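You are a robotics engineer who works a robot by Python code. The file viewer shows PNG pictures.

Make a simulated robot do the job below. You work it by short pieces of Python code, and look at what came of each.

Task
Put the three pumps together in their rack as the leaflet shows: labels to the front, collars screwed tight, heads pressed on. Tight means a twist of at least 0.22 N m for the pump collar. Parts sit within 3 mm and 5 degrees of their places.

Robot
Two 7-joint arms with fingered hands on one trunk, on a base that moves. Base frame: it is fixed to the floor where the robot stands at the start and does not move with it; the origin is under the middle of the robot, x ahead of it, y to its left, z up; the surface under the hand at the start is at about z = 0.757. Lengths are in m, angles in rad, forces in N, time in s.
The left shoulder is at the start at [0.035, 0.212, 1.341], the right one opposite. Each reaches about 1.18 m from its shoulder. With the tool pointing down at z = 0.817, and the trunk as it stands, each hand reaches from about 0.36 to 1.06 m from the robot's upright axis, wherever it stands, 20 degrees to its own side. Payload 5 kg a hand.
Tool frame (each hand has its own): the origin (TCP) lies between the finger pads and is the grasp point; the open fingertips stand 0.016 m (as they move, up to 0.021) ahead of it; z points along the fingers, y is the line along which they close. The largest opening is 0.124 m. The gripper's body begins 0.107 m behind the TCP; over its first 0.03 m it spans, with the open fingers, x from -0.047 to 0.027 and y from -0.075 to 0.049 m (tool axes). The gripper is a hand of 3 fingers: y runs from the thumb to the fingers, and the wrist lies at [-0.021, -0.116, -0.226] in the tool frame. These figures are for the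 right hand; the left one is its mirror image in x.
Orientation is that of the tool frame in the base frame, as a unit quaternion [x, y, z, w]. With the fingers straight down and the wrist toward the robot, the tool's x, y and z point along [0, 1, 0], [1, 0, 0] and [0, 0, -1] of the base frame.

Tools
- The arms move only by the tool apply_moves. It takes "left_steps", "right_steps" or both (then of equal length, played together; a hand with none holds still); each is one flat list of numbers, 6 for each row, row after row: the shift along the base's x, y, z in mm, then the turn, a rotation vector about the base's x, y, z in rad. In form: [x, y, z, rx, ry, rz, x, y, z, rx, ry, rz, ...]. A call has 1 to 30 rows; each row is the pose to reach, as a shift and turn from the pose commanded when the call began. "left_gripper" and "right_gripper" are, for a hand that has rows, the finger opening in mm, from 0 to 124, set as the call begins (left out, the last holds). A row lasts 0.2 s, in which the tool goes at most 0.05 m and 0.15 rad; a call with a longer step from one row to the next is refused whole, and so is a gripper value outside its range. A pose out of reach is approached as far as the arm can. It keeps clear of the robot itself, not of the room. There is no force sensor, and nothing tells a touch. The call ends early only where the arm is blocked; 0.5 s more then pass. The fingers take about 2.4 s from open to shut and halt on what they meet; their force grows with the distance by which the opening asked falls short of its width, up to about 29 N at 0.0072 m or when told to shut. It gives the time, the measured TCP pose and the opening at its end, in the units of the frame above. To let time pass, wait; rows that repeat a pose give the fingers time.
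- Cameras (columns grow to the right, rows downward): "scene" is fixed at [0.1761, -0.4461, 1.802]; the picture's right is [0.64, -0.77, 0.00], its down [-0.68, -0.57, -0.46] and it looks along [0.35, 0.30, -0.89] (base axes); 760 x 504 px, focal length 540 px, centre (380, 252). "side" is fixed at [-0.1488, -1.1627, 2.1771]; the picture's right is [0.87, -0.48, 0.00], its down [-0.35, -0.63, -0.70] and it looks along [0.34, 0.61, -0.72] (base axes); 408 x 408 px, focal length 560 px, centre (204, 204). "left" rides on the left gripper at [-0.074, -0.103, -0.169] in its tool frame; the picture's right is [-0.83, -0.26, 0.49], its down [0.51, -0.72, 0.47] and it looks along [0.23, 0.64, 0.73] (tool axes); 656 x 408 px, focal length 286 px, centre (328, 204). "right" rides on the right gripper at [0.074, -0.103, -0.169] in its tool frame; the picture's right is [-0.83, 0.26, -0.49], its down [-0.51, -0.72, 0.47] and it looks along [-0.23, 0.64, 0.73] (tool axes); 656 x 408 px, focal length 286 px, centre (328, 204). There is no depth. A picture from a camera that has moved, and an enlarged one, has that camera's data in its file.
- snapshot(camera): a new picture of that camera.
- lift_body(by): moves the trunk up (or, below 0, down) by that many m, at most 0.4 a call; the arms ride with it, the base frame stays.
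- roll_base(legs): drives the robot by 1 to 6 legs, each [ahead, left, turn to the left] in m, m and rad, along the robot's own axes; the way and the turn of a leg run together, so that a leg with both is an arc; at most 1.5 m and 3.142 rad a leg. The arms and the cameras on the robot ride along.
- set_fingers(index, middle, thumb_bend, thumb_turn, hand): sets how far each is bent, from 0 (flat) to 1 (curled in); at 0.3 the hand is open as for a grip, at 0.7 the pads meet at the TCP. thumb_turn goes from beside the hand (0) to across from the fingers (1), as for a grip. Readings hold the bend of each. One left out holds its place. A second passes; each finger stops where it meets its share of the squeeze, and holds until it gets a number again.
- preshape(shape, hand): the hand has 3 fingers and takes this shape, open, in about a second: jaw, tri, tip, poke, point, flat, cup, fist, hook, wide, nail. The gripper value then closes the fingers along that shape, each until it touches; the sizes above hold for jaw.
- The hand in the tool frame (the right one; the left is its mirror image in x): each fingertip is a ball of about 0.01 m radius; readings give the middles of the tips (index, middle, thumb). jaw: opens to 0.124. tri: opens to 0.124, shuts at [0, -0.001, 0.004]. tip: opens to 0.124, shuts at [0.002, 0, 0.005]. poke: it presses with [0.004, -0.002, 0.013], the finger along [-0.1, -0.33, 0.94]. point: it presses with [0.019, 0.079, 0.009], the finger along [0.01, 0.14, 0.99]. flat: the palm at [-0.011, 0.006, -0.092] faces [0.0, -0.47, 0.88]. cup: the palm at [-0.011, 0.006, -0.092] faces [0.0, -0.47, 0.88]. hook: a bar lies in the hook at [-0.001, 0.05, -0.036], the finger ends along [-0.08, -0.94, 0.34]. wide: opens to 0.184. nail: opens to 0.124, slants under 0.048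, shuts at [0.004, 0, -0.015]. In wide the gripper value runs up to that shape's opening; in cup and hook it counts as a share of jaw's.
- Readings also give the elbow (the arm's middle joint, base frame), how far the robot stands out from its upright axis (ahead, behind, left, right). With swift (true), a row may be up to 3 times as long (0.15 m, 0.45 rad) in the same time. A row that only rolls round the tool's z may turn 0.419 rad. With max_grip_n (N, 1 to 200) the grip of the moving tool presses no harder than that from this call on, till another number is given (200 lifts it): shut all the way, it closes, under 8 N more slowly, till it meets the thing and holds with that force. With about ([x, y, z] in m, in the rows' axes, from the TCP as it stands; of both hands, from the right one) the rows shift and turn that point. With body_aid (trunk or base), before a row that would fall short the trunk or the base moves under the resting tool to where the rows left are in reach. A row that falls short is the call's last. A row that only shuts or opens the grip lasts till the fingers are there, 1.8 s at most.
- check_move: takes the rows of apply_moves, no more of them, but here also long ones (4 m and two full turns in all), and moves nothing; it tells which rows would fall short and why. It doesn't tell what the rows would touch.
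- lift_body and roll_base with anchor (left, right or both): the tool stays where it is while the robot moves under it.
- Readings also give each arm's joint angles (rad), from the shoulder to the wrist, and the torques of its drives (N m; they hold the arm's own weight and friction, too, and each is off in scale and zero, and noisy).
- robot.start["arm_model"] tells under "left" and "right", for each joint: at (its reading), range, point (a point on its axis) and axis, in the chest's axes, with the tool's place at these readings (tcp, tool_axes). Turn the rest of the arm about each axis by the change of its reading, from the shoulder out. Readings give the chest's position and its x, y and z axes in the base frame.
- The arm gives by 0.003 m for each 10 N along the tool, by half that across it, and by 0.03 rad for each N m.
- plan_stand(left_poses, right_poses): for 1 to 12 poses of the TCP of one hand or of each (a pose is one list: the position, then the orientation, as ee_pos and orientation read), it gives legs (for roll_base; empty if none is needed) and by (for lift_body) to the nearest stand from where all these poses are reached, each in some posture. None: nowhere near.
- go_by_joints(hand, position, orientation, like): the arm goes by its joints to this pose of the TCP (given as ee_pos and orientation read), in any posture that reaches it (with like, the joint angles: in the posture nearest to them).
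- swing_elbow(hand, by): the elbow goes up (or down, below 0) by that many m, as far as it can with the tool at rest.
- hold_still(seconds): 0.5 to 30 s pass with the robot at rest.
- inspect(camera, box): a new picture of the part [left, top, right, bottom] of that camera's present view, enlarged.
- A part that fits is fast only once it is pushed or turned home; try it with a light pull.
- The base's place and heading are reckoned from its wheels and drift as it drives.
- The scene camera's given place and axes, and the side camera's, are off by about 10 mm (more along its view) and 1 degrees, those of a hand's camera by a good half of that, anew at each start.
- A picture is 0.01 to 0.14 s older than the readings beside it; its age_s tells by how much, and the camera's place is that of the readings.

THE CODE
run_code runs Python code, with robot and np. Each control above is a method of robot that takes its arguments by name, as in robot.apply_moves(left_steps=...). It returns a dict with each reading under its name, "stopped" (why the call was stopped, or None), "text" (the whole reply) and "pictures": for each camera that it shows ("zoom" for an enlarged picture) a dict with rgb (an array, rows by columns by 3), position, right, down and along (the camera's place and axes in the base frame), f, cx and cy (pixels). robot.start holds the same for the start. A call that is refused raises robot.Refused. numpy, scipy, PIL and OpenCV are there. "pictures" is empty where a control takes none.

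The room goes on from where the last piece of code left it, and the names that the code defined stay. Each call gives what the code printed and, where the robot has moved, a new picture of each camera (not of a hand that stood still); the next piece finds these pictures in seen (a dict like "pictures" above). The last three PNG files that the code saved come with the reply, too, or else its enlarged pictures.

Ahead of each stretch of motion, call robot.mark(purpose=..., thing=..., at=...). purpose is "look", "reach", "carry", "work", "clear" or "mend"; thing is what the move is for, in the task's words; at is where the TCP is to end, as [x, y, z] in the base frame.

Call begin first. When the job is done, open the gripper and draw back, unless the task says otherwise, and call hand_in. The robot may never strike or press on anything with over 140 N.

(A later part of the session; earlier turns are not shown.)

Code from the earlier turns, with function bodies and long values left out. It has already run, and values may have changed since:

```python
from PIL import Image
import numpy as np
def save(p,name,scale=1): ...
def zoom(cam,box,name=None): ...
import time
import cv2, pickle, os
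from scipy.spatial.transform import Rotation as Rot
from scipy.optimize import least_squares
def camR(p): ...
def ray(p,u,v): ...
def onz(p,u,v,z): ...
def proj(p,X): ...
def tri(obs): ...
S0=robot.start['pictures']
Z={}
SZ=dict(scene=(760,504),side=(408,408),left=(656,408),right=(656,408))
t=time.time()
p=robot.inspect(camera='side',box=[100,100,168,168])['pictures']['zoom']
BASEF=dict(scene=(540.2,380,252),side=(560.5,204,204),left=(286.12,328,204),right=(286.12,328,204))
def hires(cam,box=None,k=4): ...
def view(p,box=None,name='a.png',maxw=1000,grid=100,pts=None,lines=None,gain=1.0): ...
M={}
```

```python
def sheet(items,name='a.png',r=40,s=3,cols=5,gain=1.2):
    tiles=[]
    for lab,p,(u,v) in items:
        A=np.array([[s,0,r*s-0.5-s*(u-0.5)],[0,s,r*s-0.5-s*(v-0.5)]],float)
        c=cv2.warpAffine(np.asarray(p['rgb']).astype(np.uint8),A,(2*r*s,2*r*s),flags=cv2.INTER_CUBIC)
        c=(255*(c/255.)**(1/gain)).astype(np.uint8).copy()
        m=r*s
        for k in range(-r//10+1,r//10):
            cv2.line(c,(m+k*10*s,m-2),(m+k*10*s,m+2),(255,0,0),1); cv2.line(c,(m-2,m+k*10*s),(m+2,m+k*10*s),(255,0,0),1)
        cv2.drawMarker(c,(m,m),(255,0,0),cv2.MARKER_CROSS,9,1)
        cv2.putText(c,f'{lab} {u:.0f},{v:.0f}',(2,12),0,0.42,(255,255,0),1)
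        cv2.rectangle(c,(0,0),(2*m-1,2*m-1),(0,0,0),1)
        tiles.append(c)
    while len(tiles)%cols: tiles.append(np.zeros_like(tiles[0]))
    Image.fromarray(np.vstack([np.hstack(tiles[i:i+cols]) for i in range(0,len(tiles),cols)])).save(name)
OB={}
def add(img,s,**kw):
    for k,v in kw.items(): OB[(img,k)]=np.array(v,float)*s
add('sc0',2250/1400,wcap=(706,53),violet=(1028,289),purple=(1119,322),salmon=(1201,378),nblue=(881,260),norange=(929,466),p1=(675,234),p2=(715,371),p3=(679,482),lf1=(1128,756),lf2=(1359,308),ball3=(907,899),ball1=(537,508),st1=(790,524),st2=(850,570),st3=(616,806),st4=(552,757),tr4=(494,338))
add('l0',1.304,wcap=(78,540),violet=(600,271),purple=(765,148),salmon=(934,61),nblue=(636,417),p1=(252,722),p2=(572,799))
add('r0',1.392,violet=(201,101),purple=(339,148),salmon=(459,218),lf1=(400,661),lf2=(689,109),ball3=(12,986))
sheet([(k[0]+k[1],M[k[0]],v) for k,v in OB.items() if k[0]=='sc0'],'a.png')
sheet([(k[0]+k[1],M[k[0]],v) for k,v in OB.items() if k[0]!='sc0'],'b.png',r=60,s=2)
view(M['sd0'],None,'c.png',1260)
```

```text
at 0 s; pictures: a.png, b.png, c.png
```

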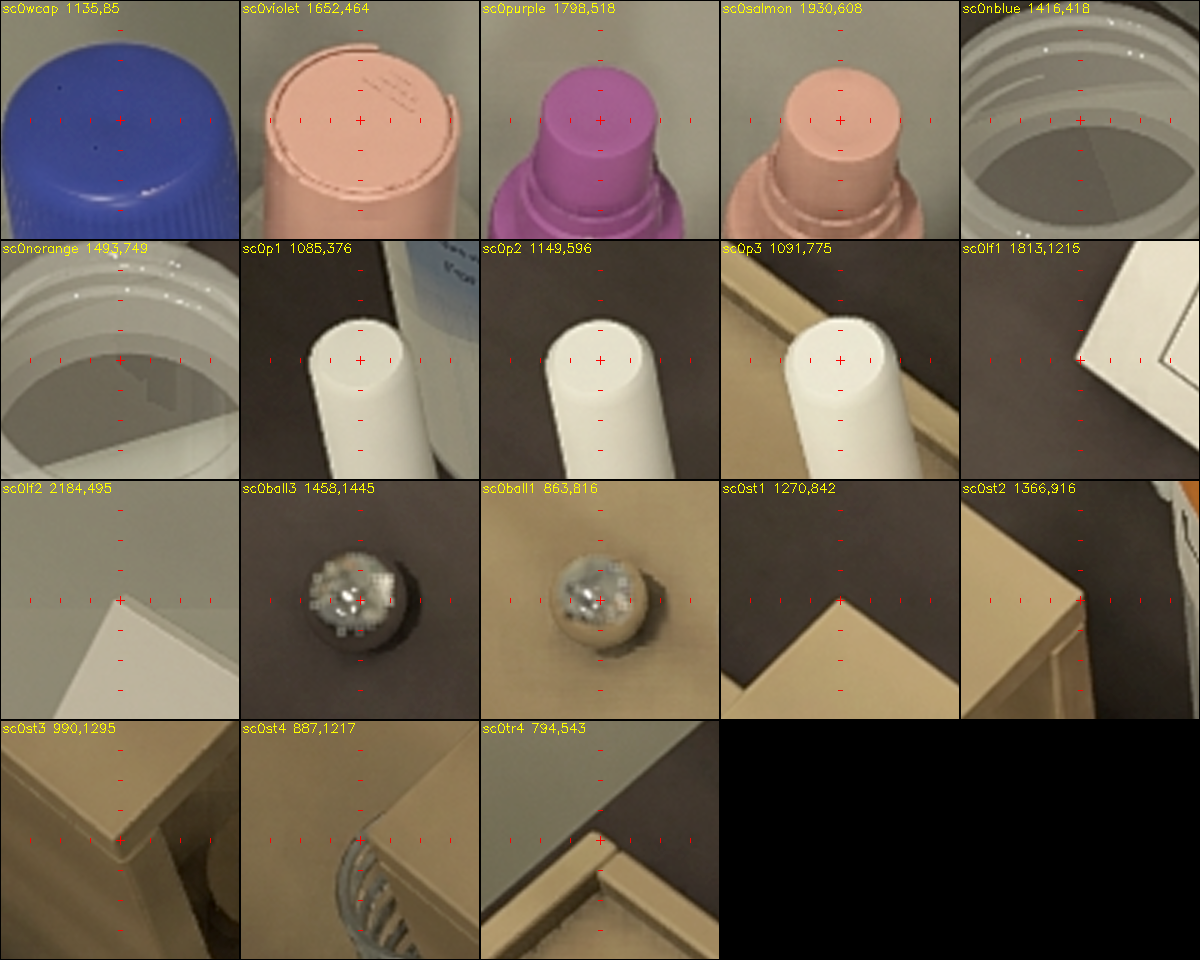

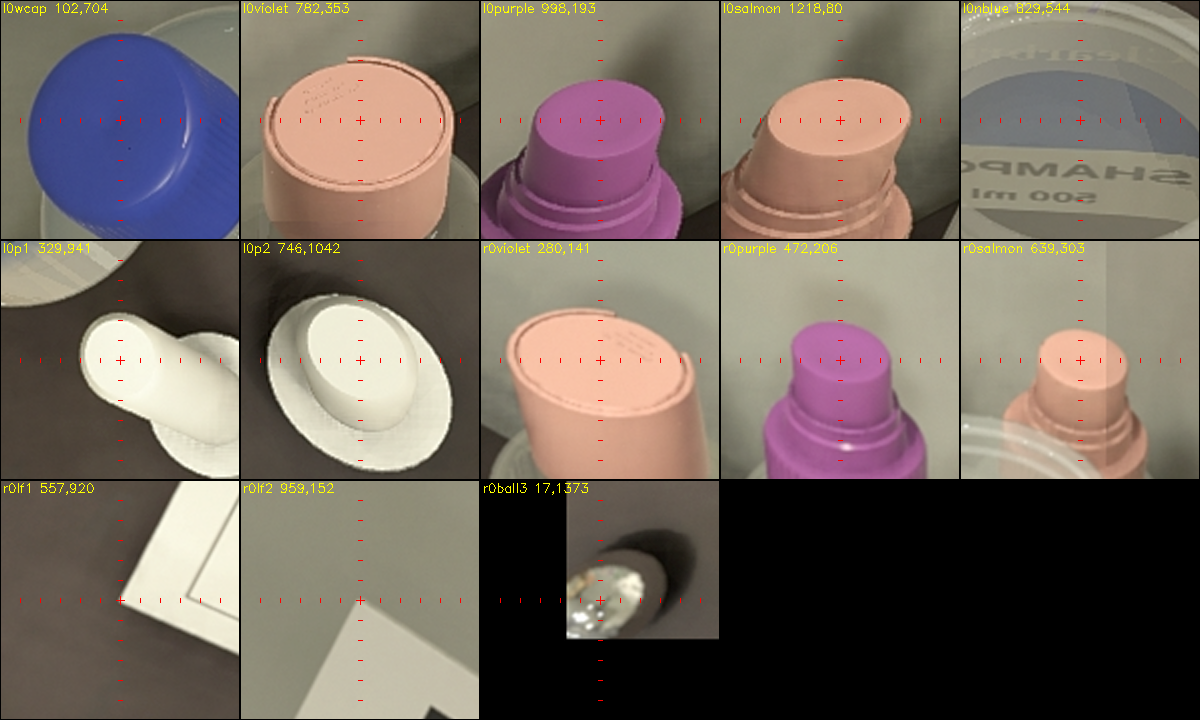

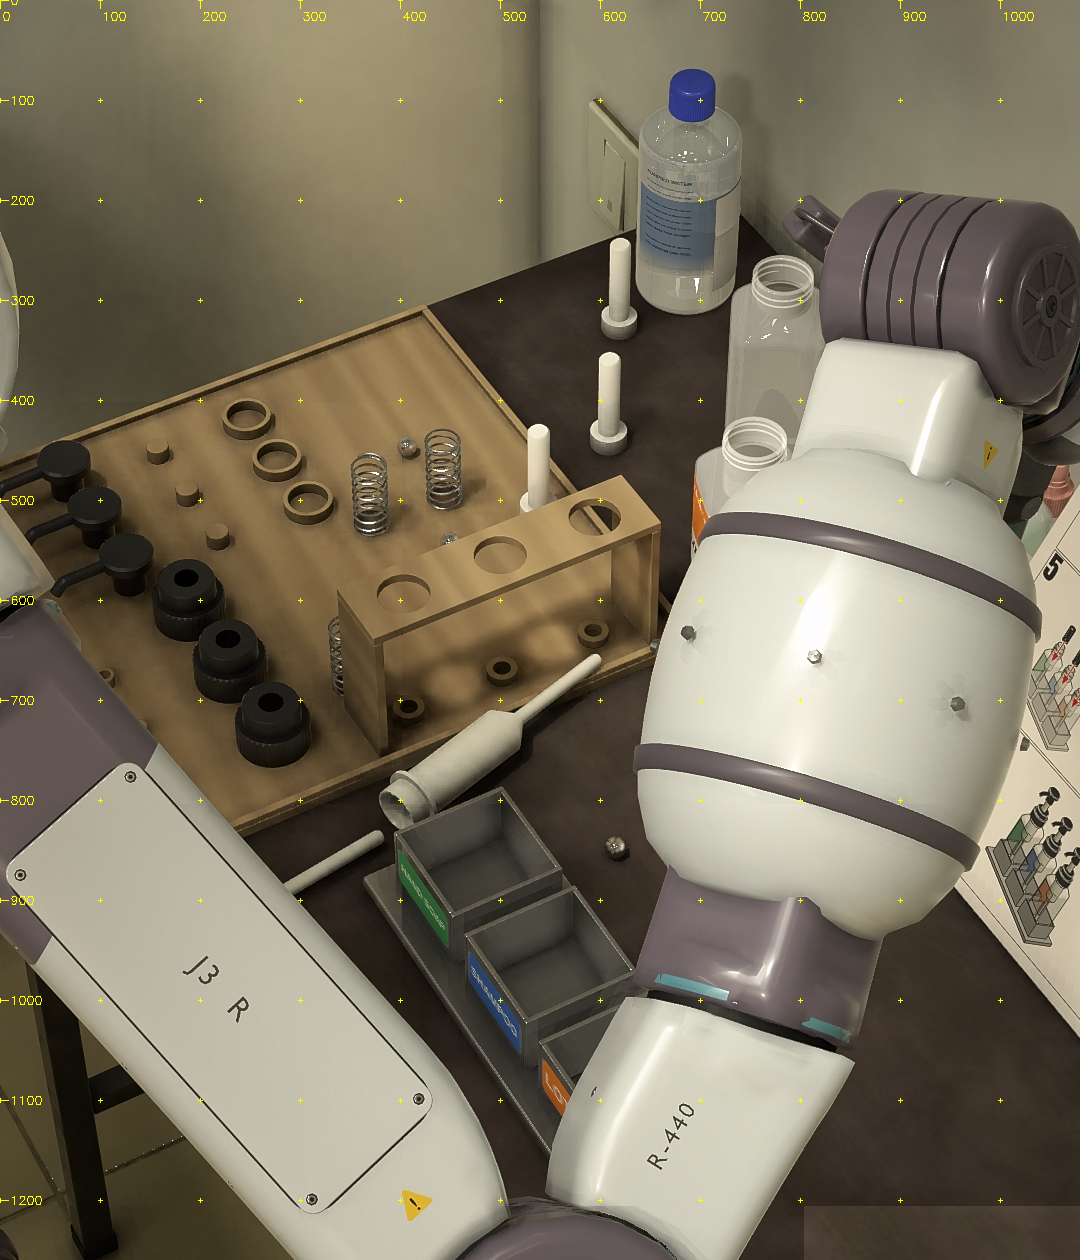

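```python
def adj(img,**kw):
    for k,v in kw.items(): OB[(img,k)]=OB[(img,k)]+np.array(v,float)
adj('sc0',wcap=(-1,-1),violet=(0.5,0.5),purple=(0,-2.5),salmon=(0.5,-2),p1=(0,-1.5),p2=(-1,-2),p3=(-0.5,-1.5),lf1=(-1.5,-0.5),lf2=(0,-2),st1=(-0.5,-0.5),st2=(0.5,-1),st3=(-2,0),st4=(2,-3),tr4=(-2,-3),ball1=(0,0),ball3=(-0.5,1))
adj('l0',wcap=(-5,0),violet=(0,2),purple=(0,-1),salmon=(0,-2),p1=(0,-1.5),p2=(-1,-5))
adj('r0',violet=(0,0),purple=(0,-4),salmon=(1,0),lf1=(0,1))
del OB[('r0','ball3')]
add('sd0',1,wcap=(692,83),p1=(620,245),p2=(610,359),p3=(539,431),nblue=(783,274),norange=(755,437),ball3=(617,848),ball1=(407,447),st1=(623,476),st2=(661,524),st3=(375,638),st4=(337,591),tr4=(426,306),r1=(502,787),r2=(394,834),r3=(452,912),r4=(561,866),c1=(186,578),c2=(228,639),c3=(270,702),hd1=(64,457),hd2=(95,504),hd3=(126,551))
add('sc0',2250/1400,r1=(792,899),r2=(704,991),r3=(797,1069),r4=(884,975),c1=(376,749),c2=(445,808),c3=(517,869),hd1=(194,644),hd2=(247,689),hd3=(301,736))
sheet([(k[0]+k[1],M[k[0]],v) for k,v in OB.items() if k[0]=='sd0'],'a.png',r=30,s=4)
sheet([(k[0]+k[1],M[k[0]],v) for k,v in OB.items() if k[0]=='sc0' and k[1] in 'r1 r2 r3 r4 c1 c2 c3 hd1 hd2 hd3 nblue norange'.split()],'b.png',r=60,s=2,gain=1.6)
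sheet([(k[0]+k[1],M[k[0]],v) for k,v in OB.items() if k[1] in 'nblue norange'.split()],'c.png',r=120,s=2,cols=3)
```

```text
at 0 s; pictures: a.png, b.png, c.png
```

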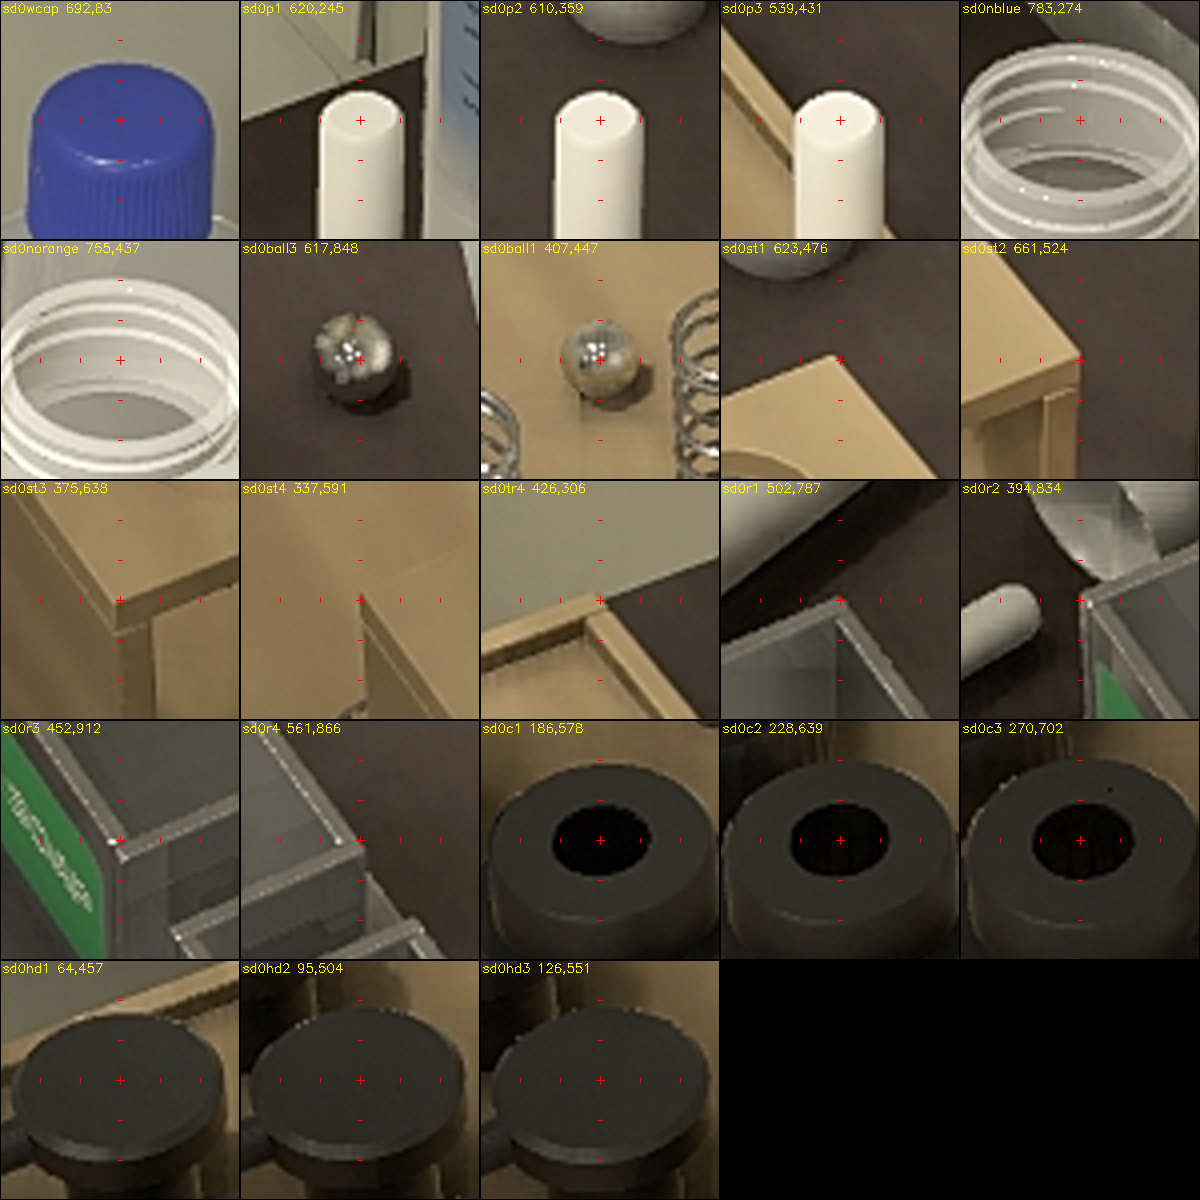

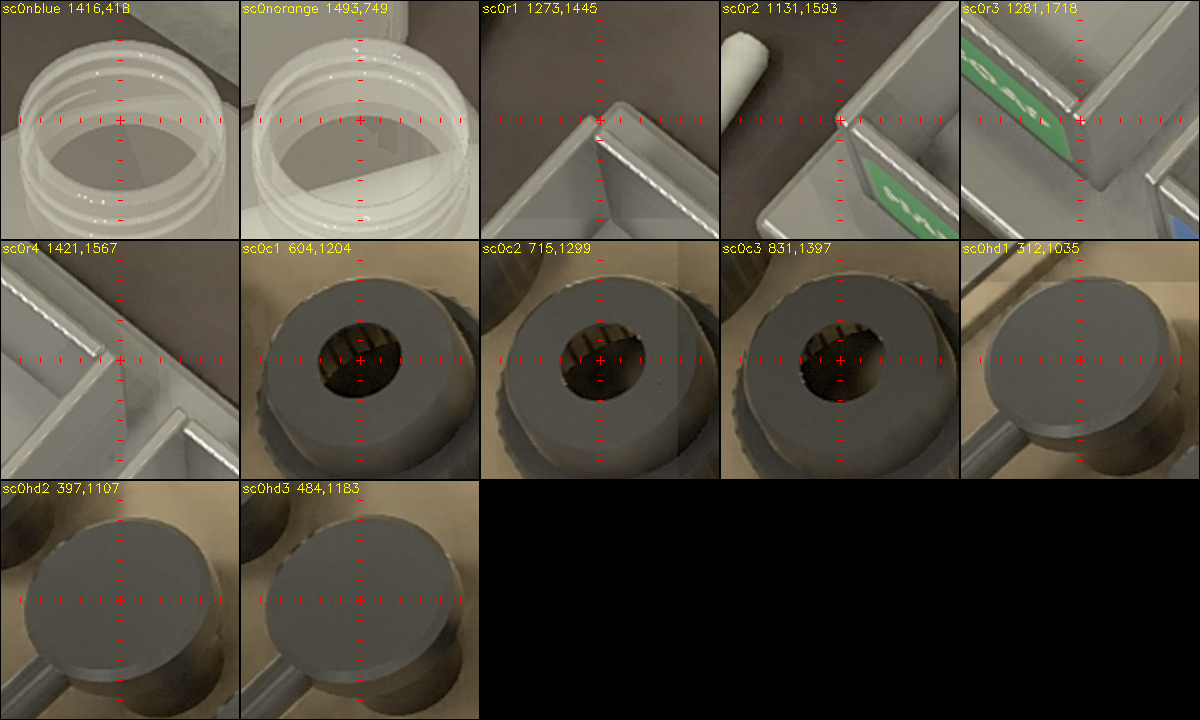

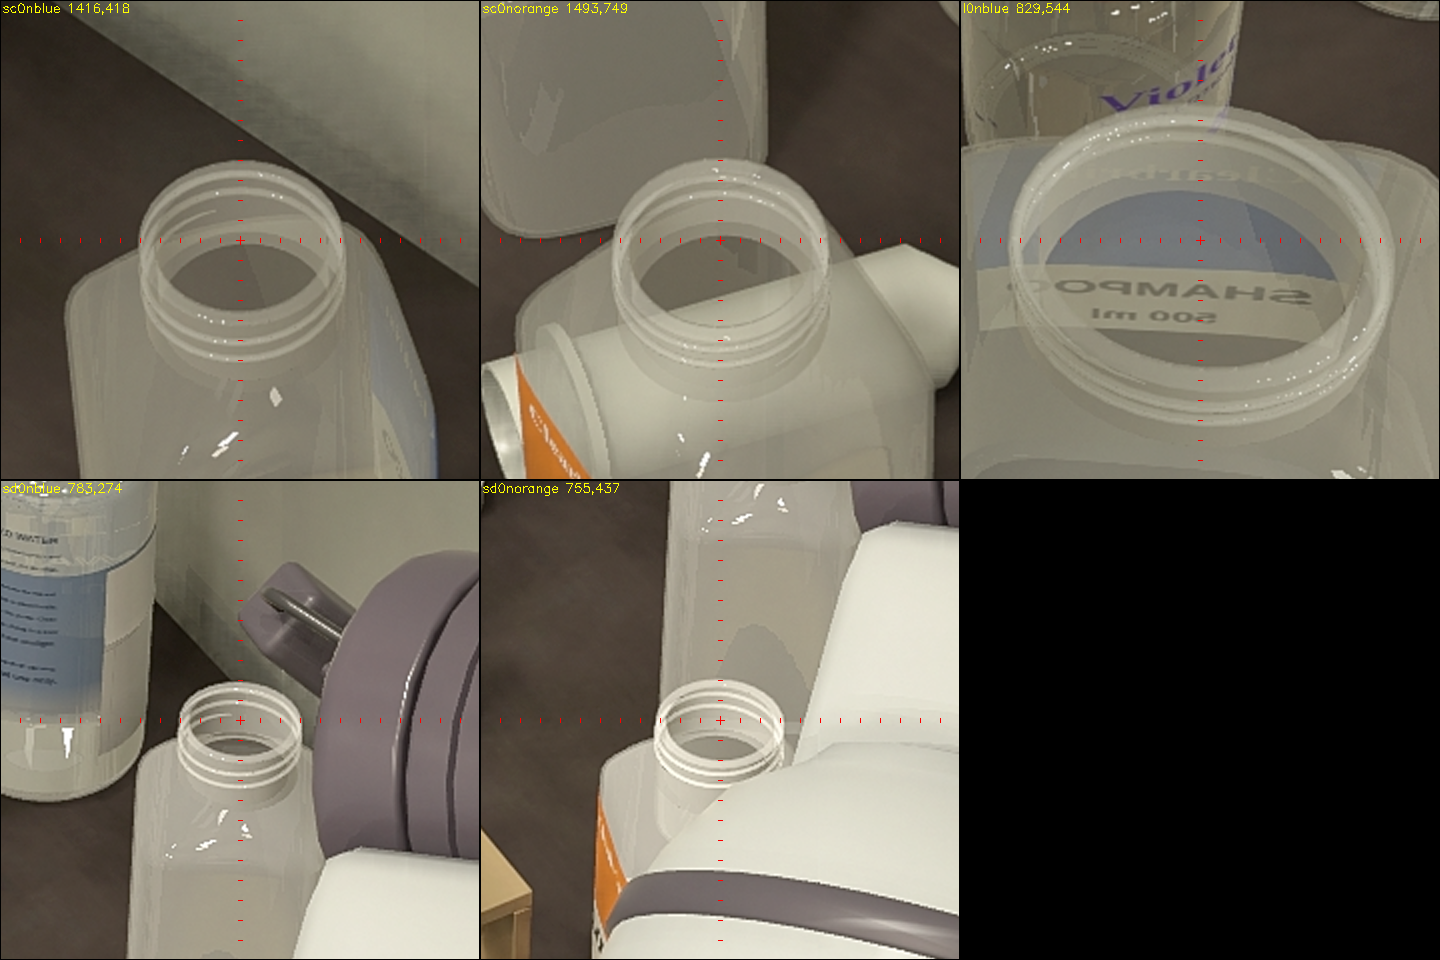

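```python
adj('sd0',wcap=(0.5,-1.5),p1=(0.5,-1.5),p2=(-0.3,-1.5),p3=(-0.3,-1.5),nblue=(0,-0.5),norange=(-0.3,0),ball3=(-1,0),st1=(-1.5,-1.5),st2=(0,-1),st3=(-1,0.5),st4=(0,-1.5),tr4=(-1,-2),r1=(-0.5,-1.5),r2=(0,-0.5),r3=(0,3),r4=(0,2),c3=(0.7,0),c1=(0.3,0),hd1=(0.5,0),hd2=(-0.5,0),hd3=(0,0))
adj('sc0',nblue=(0.5,-1),norange=(0,2.5),r1=(-5,-2),r2=(-1,0),r3=(0,1.5),r4=(-2,-1),c2=(1,0.5),c3=(0.5,1),c1=(-0.5,0),hd1=(-2,-3),hd2=(-1.5,-2),hd3=(-0.5,-2))
adj('l0',nblue=(-1.5,2))
CAL={c:np.zeros(6) for c in SZ}   # dt (cam frame), drot (cam frame)
IMC={}  # per image extra correction
def cor(p,cam=None,x=None,e=None):
    cam=cam or p['cam']; x=CAL[cam] if x is None else x
    if e is not None: x=x+e
    R=camR(p); R2=R@Rot.from_rotvec(x[3:]).as_matrix()
    q=dict(p); q['position']=np.array(p['position'])+R@x[:3]; q['right'],q['down'],q['along']=R2.T
    return q
PT={}
EQZ=[['p1','p2'],['st1','st2','st3','st4'],['c1','c2','c3'],['hd1','hd2','hd3'],['r1','r2','r3','r4'],['nblue','norange']]
FIXZ={'ball3':(0.757+0.006,0.002),'lf1':(0.758,0.003)}
KNOWN=[]  # (img, uv, X world, sigma m)
SIG={}
def bundle(verbose=True):
    names=sorted({k[1] for k in OB if sum(kk[1]==k[1] for kk in OB)>1})
    cams=list(SZ); imgs=sorted({k[0] for k in OB if M[k[0]]['cam'] in('left','right')})
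    X0=np.array([tri([(cor(M[k[0]]),*v) for k,v in OB.items() if k[1]==n])[0] for n in names])
    nc=6*len(cams); ni=6*len(imgs)
    keys=[k for k in OB if k[1] in names]
    byimg={}
    for k in keys: byimg.setdefault(k[0],[]).append(k)
    def f(x,det=False):
        C={c:x[6*i:6*i+6] for i,c in enumerate(cams)}; E={c:x[nc+6*i:nc+6*i+6] for i,c in enumerate(imgs)}
        X=x[nc+ni:].reshape(-1,3); P=dict(zip(names,X)); r=[]; D={}
        for im,ks in byimg.items():
            q=cor(M[im],x=C[M[im]['cam']],e=E.get(im))
            XX=np.array([P[k[1]] for k in ks]); e=proj(q,XX)-np.array([OB[k] for k in ks])
            dist=(XX-q['position'])@q['along']
            e=e*(dist/q['f'])[:,None]
            for k,ee in zip(ks,e): D[k]=ee*1000
            r.append((e/np.array([SIG.get(k,0.0004) for k in ks])[:,None]).ravel())
        for im,uv,Xw,sg in KNOWN:
            q=cor(M[im],x=C[M[im]['cam']]); e=(proj(q,Xw)-uv)*((Xw-q['position'])@q['along'])/q['f']; r.append(e/sg); D[(im,'K%.3f'%Xw[0])]=e*1000
        for c in cams:
            s=np.array([.007,.007,.015,.012,.012,.012])*(1 if c in('scene','side') else .55)
            r.append(C[c]/s)
        for im in imgs: r.append(E[im]/np.array([.0003]*3+[.001]*3))
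        for g in EQZ:
            z=np.array([P[n][2] for n in g if n in P])
            if len(z)>1: r.append((z-z.mean())/0.0003)
        for n,(z,s) in FIXZ.items():
            if n in P: r.append([(P[n][2]-z)/s])
        if det: return C,E,P,D
        return np.concatenate(r)
    x0=np.concatenate([np.concatenate([CAL[c] for c in cams]),np.zeros(ni),X0.ravel()])
    s=least_squares(f,x0,loss='soft_l1',f_scale=2,x_scale=0.001)
    C,E,P,D=f(s.x,True); CAL.update(C); IMC.update(E); PT.update(P)
    cov=np.linalg.inv(s.jac.T@s.jac); sd=np.sqrt(np.diag(cov))
    if verbose:
        for i,c in enumerate(cams): print(c,CAL[c],'sd',sd[6*i:6*i+6])
        for i,n in enumerate(names): print(n,P[n],'sd',(sd[nc+ni+3*i:nc+ni+3*i+3]*1000).round(1),' '.join(f'{k[0]}:{np.linalg.norm(D[k]):.1f}' for k in keys if k[1]==n))
        print({k:v.round(1) for k,v in D.items() if k[1].startswith('K')})
bundle()
# fingertips overlay
def poseof(r,h): return np.array(r[h+'_ee_pos']),Rot.from_quat(r[h+'_orientation']).as_matrix()
R0=robot.start
M['sd0h']=hires('side',[195,50,263,118],6); M['sc0h']=hires('scene',[230,0,356,84],6)
M['l0h']=hires('left',[230,130,400,408],4); M['r0h']=hires('right',[260,140,424,408],4)
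def sph(p,X,r):
    c=proj(p,X); d=(X-p['position']); n=d/np.linalg.norm(d); a=np.cross(n,[0.1,0.3,1]);a/=np.linalg.norm(a);b=np.cross(n,a)
    t=np.linspace(0,2*np.pi,40)[:,None]; return proj(p,X+r*(np.cos(t)*a+np.sin(t)*b))
def tipsw(r,h):
    P,R=poseof(r,h); return P+np.array(r[h+'_fingertips'])@R.T
ims=[]
for k,h in [('sd0h','left'),('sc0h','left'),('l0h','left'),('r0h','right')]:
    q=cor(M[k]); ims.append(view(q,None,None,800,lines=[sph(q,X,0.01) for X in tipsw(R0,h)]))
def hcat(ims,name):
    H=max(i.shape[0] for i in ims); Image.fromarray(np.hstack([np.pad(i,((0,H-i.shape[0]),(0,0),(0,0))) for i in ims])).save(name)
hcat(ims[:2],'a.png');hcat(ims[2:],'b.png')
```

```text
scene [-0.0006  0.0011  0.002  -0.0061  0.0097  0.0021] sd [0.0037 0.004  0.0064 0.0038 0.0038 0.004 ]
side [ 0.0002  0.0039 -0.0118  0.007  -0.0077  0.0057] sd [0.0054 0.0051 0.0106 0.003  0.0032 0.0042]
left [ 0.0008  0.0006  0.0021 -0.0024  0.0006 -0.0017] sd [0.0033 0.003  0.0036 0.0051 0.006  0.0042]
right [-0.0014 -0.0011  0.006  -0.002   0.0008  0.0003] sd [0.003  0.003  0.0036 0.0051 0.0051 0.0041]
ball1 [0.5032 0.1669 0.7723] sd [4.2 4.1 3.4] sc0:0.1 sd0:0.1
ball3 [ 0.4582 -0.1632  0.7635] sd [3.9 3.4 1.9] sc0:0.0 sd0:0.1
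c1 [0.3292 0.108  0.7979] sd [4.2 3.8 2.8] sd0:0.1 sc0:0.0
c2 [0.3293 0.0527 0.7979] sd [4.2 3.7 2.8] sd0:0.0 sc0:0.0
c3 [ 0.3291 -0.0025  0.7979] sd [4.1 3.5 2.8] sd0:0.0 sc0:0.0
hd1 [0.3092 0.2377 0.7958] sd [4.4 4.4 3.2] sd0:0.3 sc0:0.3
hd2 [0.3089 0.1924 0.7957] sd [4.3 4.2 3.2] sd0:0.2 sc0:0.2
hd3 [0.3089 0.1473 0.7957] sd [4.3 4.  3.2] sd0:0.2 sc0:0.2
lf1 [ 0.6061 -0.2014  0.7584] sd [4.  3.4 2.9] sc0:0.1 r0:0.1
lf2 [ 0.7548 -0.2034  1.0242] sd [4.8 3.2 4. ] sc0:0.1 r0:0.1
nblue [0.6913 0.0502 0.9182] sd [3.9 3.3 2.6] sc0:0.1 l0:0.3 sd0:0.1
norange [ 0.6046 -0.0584  0.9182] sd [3.7 3.  2.6] sc0:0.0 sd0:0.0
p1 [0.6773 0.209  0.8307] sd [4.2 3.9 2.8] sc0:0.2 l0:0.1 sd0:0.1
p2 [0.6182 0.1205 0.8307] sd [4.  3.5 2.8] sc0:0.1 l0:0.1 sd0:0.0
p3 [0.5457 0.0786 0.8393] sd [3.9 3.6 3. ] sc0:0.1 sd0:0.1
purple [ 0.7714 -0.057   0.8736] sd [4.1 3.3 2.8] sc0:0.1 l0:0.1 r0:0.1
r1 [ 0.4071 -0.1274  0.8085] sd [3.9 3.3 2.4] sd0:0.2 sc0:0.2
r2 [ 0.3413 -0.1282  0.8084] sd [4.  3.4 2.4] sd0:0.3 sc0:0.3
r3 [ 0.3416 -0.1925  0.8085] sd [4.  3.4 2.4] sd0:0.2 sc0:0.1
r4 [ 0.4069 -0.1927  0.8084] sd [3.9 3.3 2.4] sd0:0.1 sc0:0.1
salmon [ 0.7724 -0.1152  0.8703] sd [4.1 3.3 2.9] sc0:0.1 l0:0.1 r0:0.1
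st1 [0.5551 0.0001 0.8639] sd [3.8 3.3 2.4] sc0:0.2 sd0:0.3
st2 [ 0.5547 -0.0443  0.8639] sd [3.8 3.2 2.4] sc0:0.2 sd0:0.2
st3 [ 0.3748 -0.0445  0.8639] sd [3.9 3.3 2.4] sc0:0.2 sd0:0.3
st4 [ 0.3746 -0.0009  0.8638] sd [3.9 3.4 2.4] sc0:0.3 sd0:0.4
tr4 [0.5751 0.2793 0.7716] sd [4.5 4.9 4.1] sc0:0.1 sd0:0.1
violet [0.7675 0.0057 0.8541] sd [4.1 3.4 2.8] sc0:0.1 l0:0.2 r0:0.1
wcap [0.7359 0.2239 0.9246] sd [4.2 3.9 3.1] sc0:0.3 l0:0.2 sd0:0.5
{}
at 0 s; pictures: a.png, b.png
```

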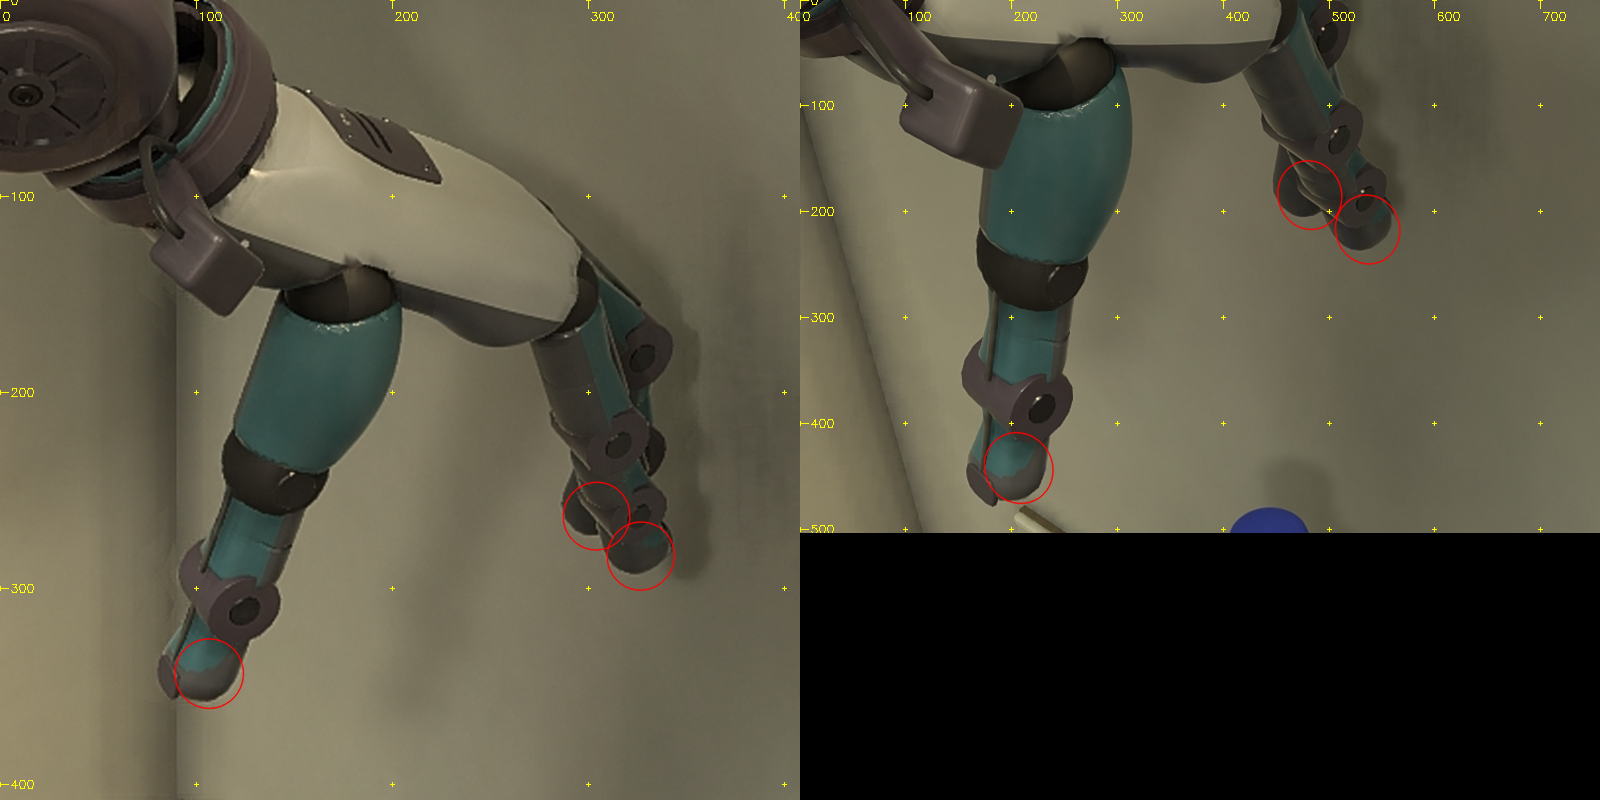

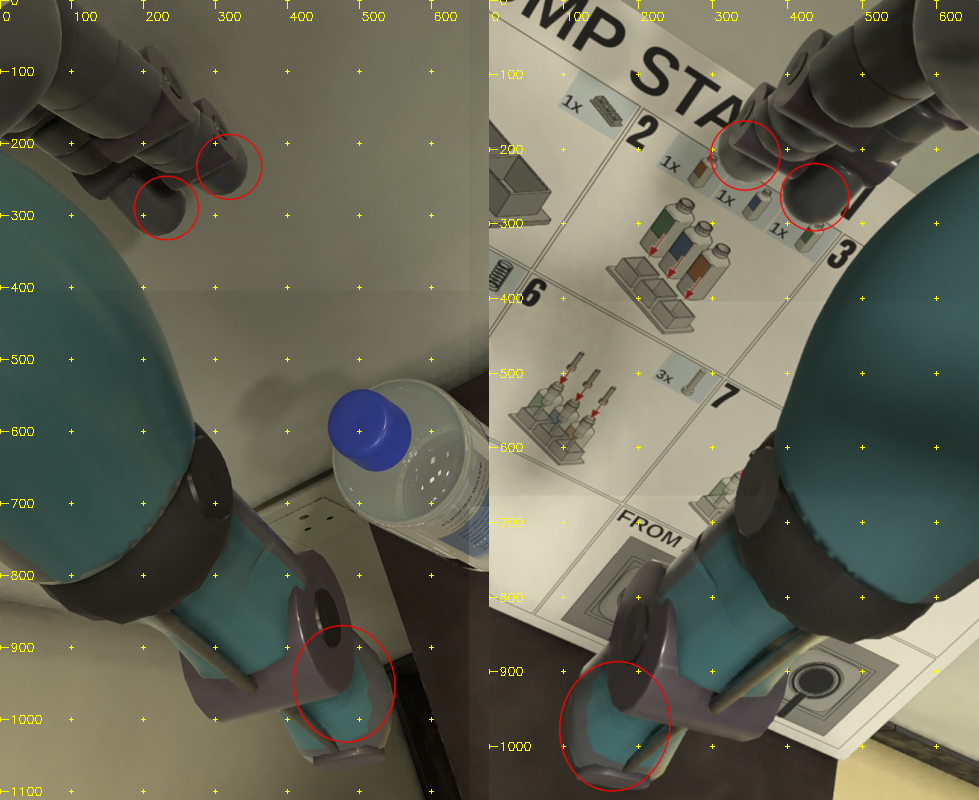

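```python
def C(k): return cor(M[k],e=IMC.get(k))
def basis(a):
    a=np.array(a,float);a/=np.linalg.norm(a); h=np.array([0,0,1.]) if abs(a[2])<0.9 else np.array([1.,0,0])
    u=np.cross(a,h);u/=np.linalg.norm(u); return a,u,np.cross(a,u)
def circ(c,a,r,n=48):
    a,u,v=basis(a); t=np.linspace(0,2*np.pi,n)[:,None]; return np.array(c)+r*(np.cos(t)*u+np.sin(t)*v)
def lathe(p,o,a,prof,ci=0):
    a=np.array(a,float);a/=np.linalg.norm(a);o=np.array(o,float)
    L=[(proj(p,circ(o+a*s,a,r)),ci) for s,r in prof]
    w=np.cross(a,o-p['position']);w/=np.linalg.norm(w)
    for sg in(1,-1): L.append((proj(p,np.array([o+a*s+sg*w*r for s,r in prof])),ci))
    return L
def rrect(c,yaw,wx,wy,r):
    P=[]
    for i,(sx,sy) in enumerate([(1,1),(-1,1),(-1,-1),(1,-1)]):
        for t in np.linspace(0,np.pi/2,6)+i*np.pi/2: P.append([sx*(wx/2-r)+r*np.cos(t),sy*(wy/2-r)+r*np.sin(t),0])
    P.append(P[0]); return np.array(c)+np.array(P)@Rot.from_euler('z',yaw).as_matrix().T
k=2250/1400
q=C('sc0')
for n,(u,v),z in [('h2 mouth',(501,1226),.773),('h2 flange',(516,1204),.773),('h2 sh',(594,1088),.771),('h2 neck',(609,1069),.771),('h2 tip',(676,968),.770),('h1 mouth',(685,937),.773),('h1 fl',(696,914),.773),('h1 sh',(753,808),.771),('h1 neck',(766,790),.771),('h1 tip',(813,697),.771),('h3 tip',(1108,456),.77),('h3 neck',(1010,484),.771),('h3 mouth',(863,528),.773)]:
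    print(n,onz(q,u*k,v*k,z))
print(tri([(q,813*k,697*k),(C('sd0'),597,659)]), tri([(q,676*k,968*k),(C('sd0'),380,835)]), tri([(q,1108*k,456*k),(C('l0'),792*1.304,303*1.304),(C('r0'),350*1.392,312*1.392)]))
print(tri([(q,685*k,937*k),(C('sd0'),394,807)]))
view(q,[740,1500,1140,2020],'a.png',1000,50); view(q,[1020,1080,1420,1560],'b.png',1000,50); view(C('l0'),[900,350,1304,950],'c.png',1000,50)
```

```text
h2 mouth [ 0.1931 -0.1233  0.773 ]
h2 flange [ 0.2056 -0.1212  0.773 ]
h2 sh [ 0.2734 -0.1086  0.771 ]
h2 neck [ 0.2856 -0.1075  0.771 ]
h2 tip [ 0.348  -0.0958  0.77  ]
h1 mouth [ 0.3632 -0.0884  0.773 ]
h1 fl [ 0.3765 -0.0839  0.773 ]
h1 sh [ 0.4425 -0.0645  0.771 ]
h1 neck [ 0.4552 -0.0626  0.771 ]
h1 tip [ 0.5152 -0.0439  0.771 ]
h3 tip [ 0.753  -0.0714  0.77  ]
h3 neck [ 0.6986 -0.0388  0.771 ]
h3 mouth [0.6174 0.0078 0.773 ]
(array([ 0.5137, -0.0459,  0.7761]), [np.float64(0.00014725653493778633), np.float64(0.00014725653493797257)]) (array([ 0.3483, -0.0951,  0.7681]), [np.float64(1.731198846054431e-05), np.float64(1.7311988460669538e-05)]) (array([ 0.7544, -0.0707,  0.7673]), [np.float64(0.0002385043675932265), np.float64(0.0004247850505715857), np.float64(0.000576066729930692)])
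(array([ 0.3611, -0.0903,  0.7796]), [np.float64(0.0010125106212681121), np.float64(0.0010125106212680605)])
at 0 s; pictures: a.png, b.png, c.png
```

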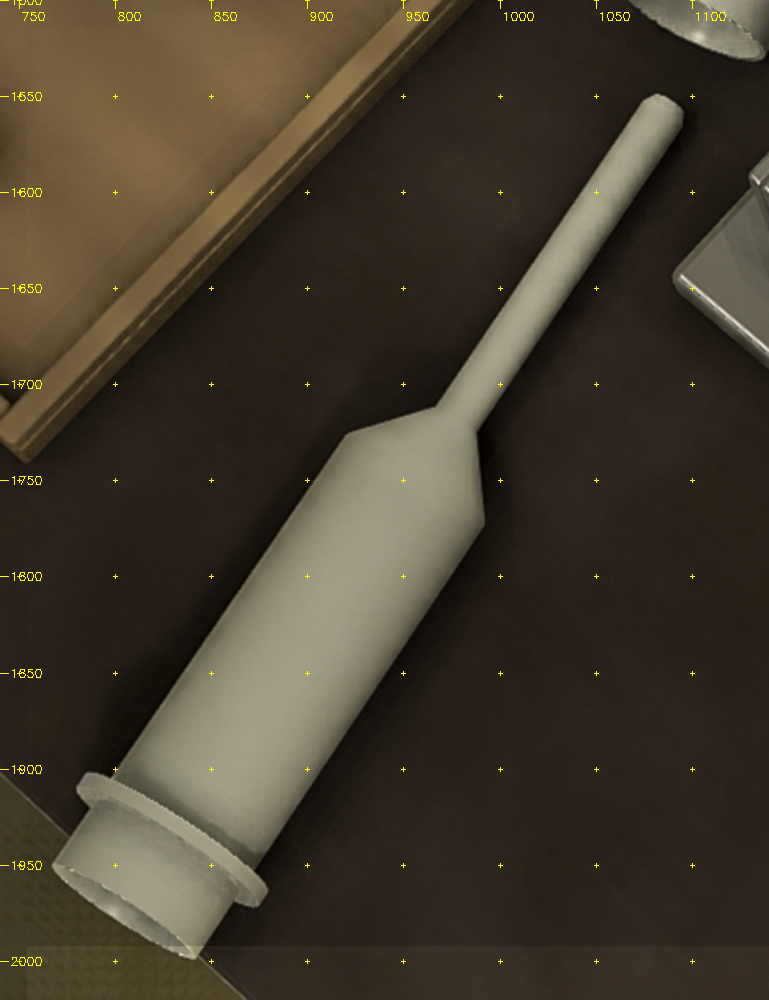

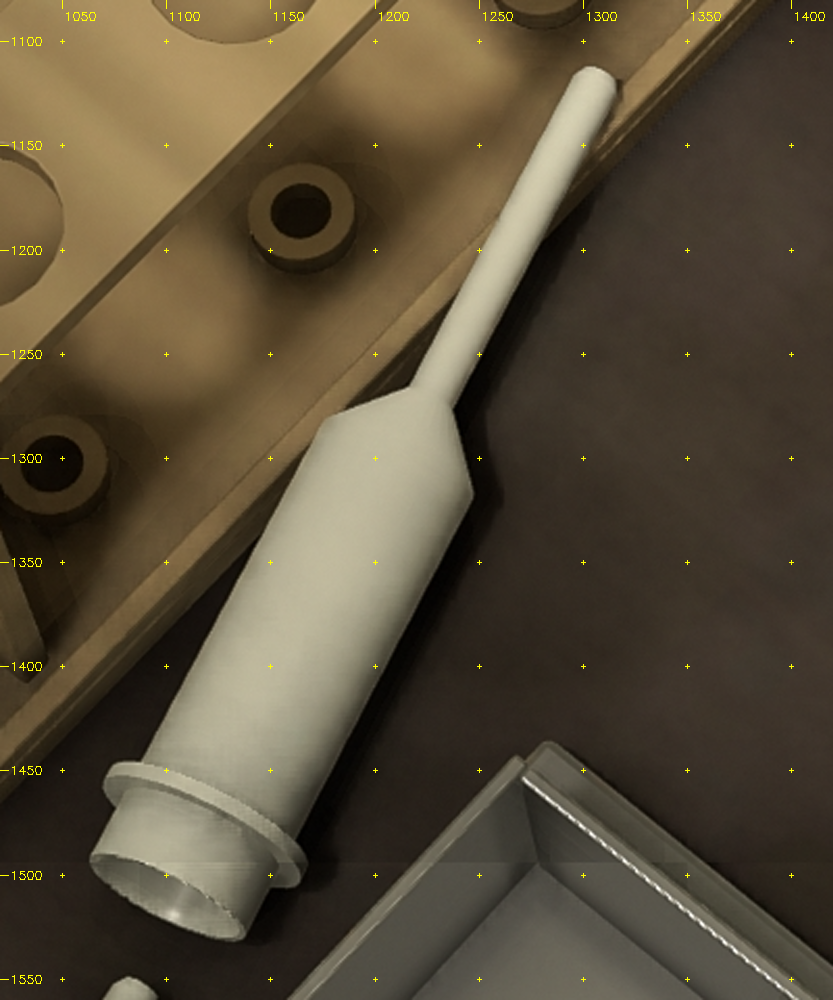

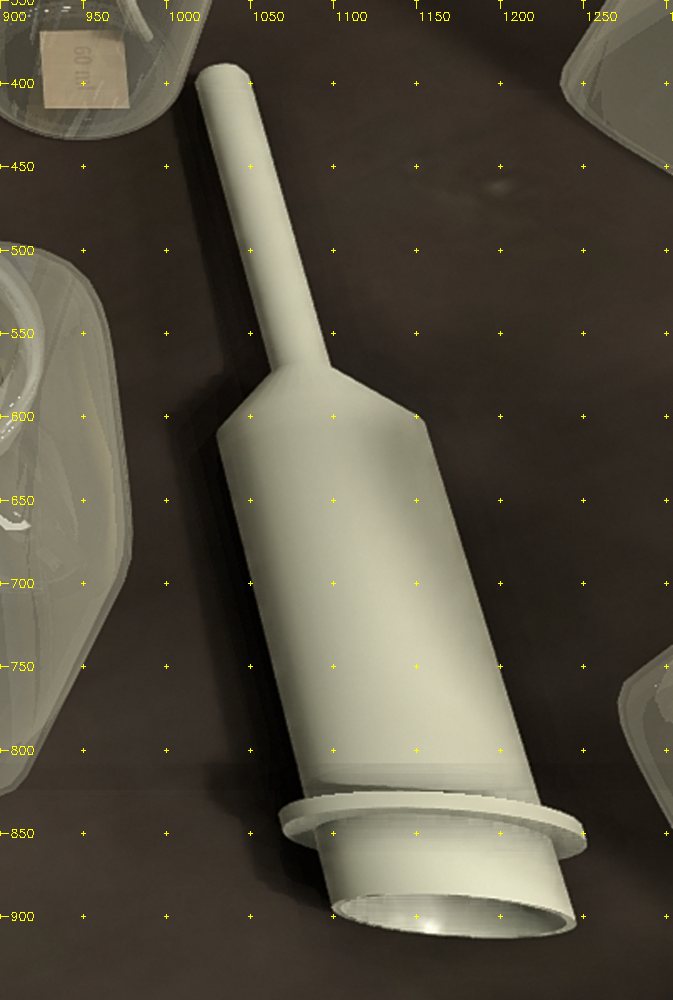

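```python
from scipy.ndimage import map_coordinates, gaussian_filter
_G={}
def gimg(p,sig=1.0):
    key=(id(p['rgb']),sig)
    if key not in _G: _G[key]=(p['rgb'],np.stack([gaussian_filter(np.sqrt(np.asarray(p['rgb'])[...,c].astype(np.float32)/255)*255,sig) for c in range(3)]))
    return _G[key][1]
def edge_search(p,uv,n,rng,sig=1.0,pol=0):
    g=gimg(p,sig); t=np.arange(-rng,rng+0.01,0.5)
    P=uv[:,None,:]+t[None,:,None]*n[:,None,:]-0.5
    tt=np.stack([-n[:,1],n[:,0]],1)[:,None,:]
    v=sum(np.stack([map_coordinates(g[c],[(P+o*tt)[...,1],(P+o*tt)[...,0]],order=1,mode='nearest') for c in range(3)],-1) for o in(-1.5,0,1.5))/3
    d=np.gradient(v,axis=1)*2
    m=np.linalg.norm(d,axis=-1)/1.732
    if pol: m=m*(np.sign(d.sum(-1))==pol)
    m=m*np.exp(-0.5*(t/(rng*1.2))**2)
    i=np.clip(m.argmax(1),1,len(t)-2); r=np.arange(len(uv))
    a,b,c=m[r,i-1],m[r,i],m[r,i+1]; den=a-2*b+c; off=np.clip(np.where(np.abs(den)>1e-6,0.5*(a-c)/np.where(np.abs(den)>1e-6,den,1),0),-1,1)
    H,W=g.shape[1:]; ins=(uv[:,0]>2)&(uv[:,0]<W-2)&(uv[:,1]>2)&(uv[:,1]<H-2)
    return t[i]+off*0.5,b*ins
def efit(model,x0,sig0,rngs=(12,6,4,3),minm=1.5,name=None,maxw=700,pad=60,gain=1.2):
    # model(x)-> list of (cam, polyline 3D Nx3[, pol]); sig0 prior sigma
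    x0=np.array(x0,float);x=x0.copy();sig0=np.array(sig0,float)
    for rng in rngs:
        T=[]
        for it in model(x):
            p,L=it[:2]; uv=proj(p,L); tg=np.gradient(uv,axis=0); tg/=np.linalg.norm(tg,axis=1,keepdims=True)+1e-9; n=np.stack([-tg[:,1],tg[:,0]],1)
            o,m=edge_search(p,uv,n,rng,pol=it[2] if len(it)>2 else 0); T.append((uv+o[:,None]*n,n,(m>minm)*np.minimum(1,m/(3*minm))))
        def f(y):
            r=[((proj(it[0],it[1])-t)*n).sum(1)*w for it,(t,n,w) in zip(model(x0+y*sig0),T)]
            return np.concatenate(r+[y])
        s=least_squares(f,(x-x0)/sig0,loss='cauchy',f_scale=max(1,rng/4)); x=x0+s.x*sig0
    r=f(s.x)[:-len(x)]; w=np.concatenate([t[2] for t in T]); print(' fit: n=%d/%d med=%.2fpx inl=%.2f'%((w>0).sum(),len(w),np.median(np.abs(r[w>0])),np.mean(np.abs(r[w>0])<1.5)))
    if name: showm(model(x),name,maxw,pad,gain)
    return x
def showm(items,name,maxw=700,pad=60,gain=1.2):
    by={}
    for it in items: by.setdefault(id(it[0]['rgb']),(it[0],[]))[1].append(proj(it[0],it[1]))
    ims=[]
    for p,Ls in by.values():
        A=np.vstack(Ls); ims.append(view(p,[*(A.min(0)-pad),*(A.max(0)+pad)],None,maxw,lines=Ls,gain=gain))
    hcat(ims,name)
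def sil(p,o,a,s0,r0,s1,r1,n=10,sides=(1,-1)):
    a=np.array(a,float)/np.linalg.norm(a); d=np.array(p['position'])-o; dp=d-a*(d@a); D=np.linalg.norm(dp); e=dp/D; w=np.cross(a,e)
    k=(r1-r0)/(s1-s0); c=np.clip((r0+k*(d@a-s0))/D,-0.95,0.95)
    t=np.linspace(0.08,0.92,n)[:,None]
    return [(p,o+a*(s0+(s1-s0)*t)+(r0+(r1-r0)*t)*(c*e+sg*np.sqrt(1-c*c)*w)) for sg in sides]
def arc(p,c,a,r,t0=-180,t1=180,n=24):
    a=np.array(a,float)/np.linalg.norm(a); d=np.array(p['position'])-c; e=d-a*(d@a); e/=np.linalg.norm(e); w=np.cross(a,e)
    t=np.radians(np.linspace(t0,t1,n))[:,None]; return [(p,c+r*(np.cos(t)*e+np.sin(t)*w))]
def dirv(yaw,pit): return np.array([np.cos(yaw)*np.cos(pit),np.sin(yaw)*np.cos(pit),np.sin(pit)])
def housing(p,o,a,d,parts='bctmfe'):
    R,Rf,sf,ssh,snk,rt,L=d; o=np.array(o); it=[]
    if 'b' in parts: it+=sil(p,o,a,sf+.006,R,ssh,R,14)
    if 'c' in parts: it+=sil(p,o,a,ssh,R,snk,rt,5)
    if 't' in parts: it+=sil(p,o,a,snk,rt,L,rt,12)
    if 'm' in parts: it+=sil(p,o,a,0,R,sf-.004,R,3)+arc(p,o,a,R,100,260,10)
    if 'f' in parts: it+=arc(p,o+a*sf,a,Rf,80,120,4)+arc(p,o+a*sf,a,Rf,-120,-80,4)
    if 'e' in parts: it+=arc(p,o+a*L,a,rt*0.8,-50,50,4)
    return it
qs,qd,ql,qr=C('sc0'),C('sd0'),C('l0'),C('r0')
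def mod(x):
    d=x[15:]
    H=[(x[5*i:5*i+3],dirv(*x[5*i+3:5*i+5])) for i in range(3)]
    return housing(qs,*H[0],d)+housing(qd,*H[0],d,'bct')+housing(qs,*H[1],d)+housing(qd,*H[1],d,'t')+housing(ql,*H[2],d)+housing(qs,*H[2],d,'t')+housing(qr,*H[2],d,'ct')
x=efit(mod,[.3622,-.0893,.7755,.28,0.0, .1931,-.1233,.7755,.18,-.05, .6174,.0078,.7755,-.52,-.05, .0137,.0175,.013,.082,.094,.004,.158],([.005]*3+[.05]*2)*3+[.002]*7,name='a.png',maxw=600)
print(x[:15].reshape(3,5),x[15:]); HS=x[:15].reshape(3,5); HD=x[15:]
```

```text
fit: n=414/414 med=0.09px inl=1.00
[[ 0.3616 -0.0901  0.7748  0.2857  0.0012]
 [ 0.1921 -0.1248  0.7759  0.1889 -0.0541]
 [ 0.6162  0.0074  0.7763 -0.5127 -0.0555]] [0.0139 0.0178 0.0121 0.0828 0.095  0.004  0.1599]
at 0 s; pictures: none, as the robot has not moved
```

```python
print(os.getcwd(),Image.open('a.png').size, os.path.getsize('a.png'))
view(qs,[1280,340,1560,780],'a.png',900,50,gain=1.3); view(qs,[1360,680,1660,1100],'b.png',900,50,gain=1.3); view(qr,[420,300,740,720],'c.png',900,50,gain=1.3)
```

```text
/workdir/runs/start0 (2006, 600) 1124777
at 0 s; pictures: a.png, b.png, c.png
```

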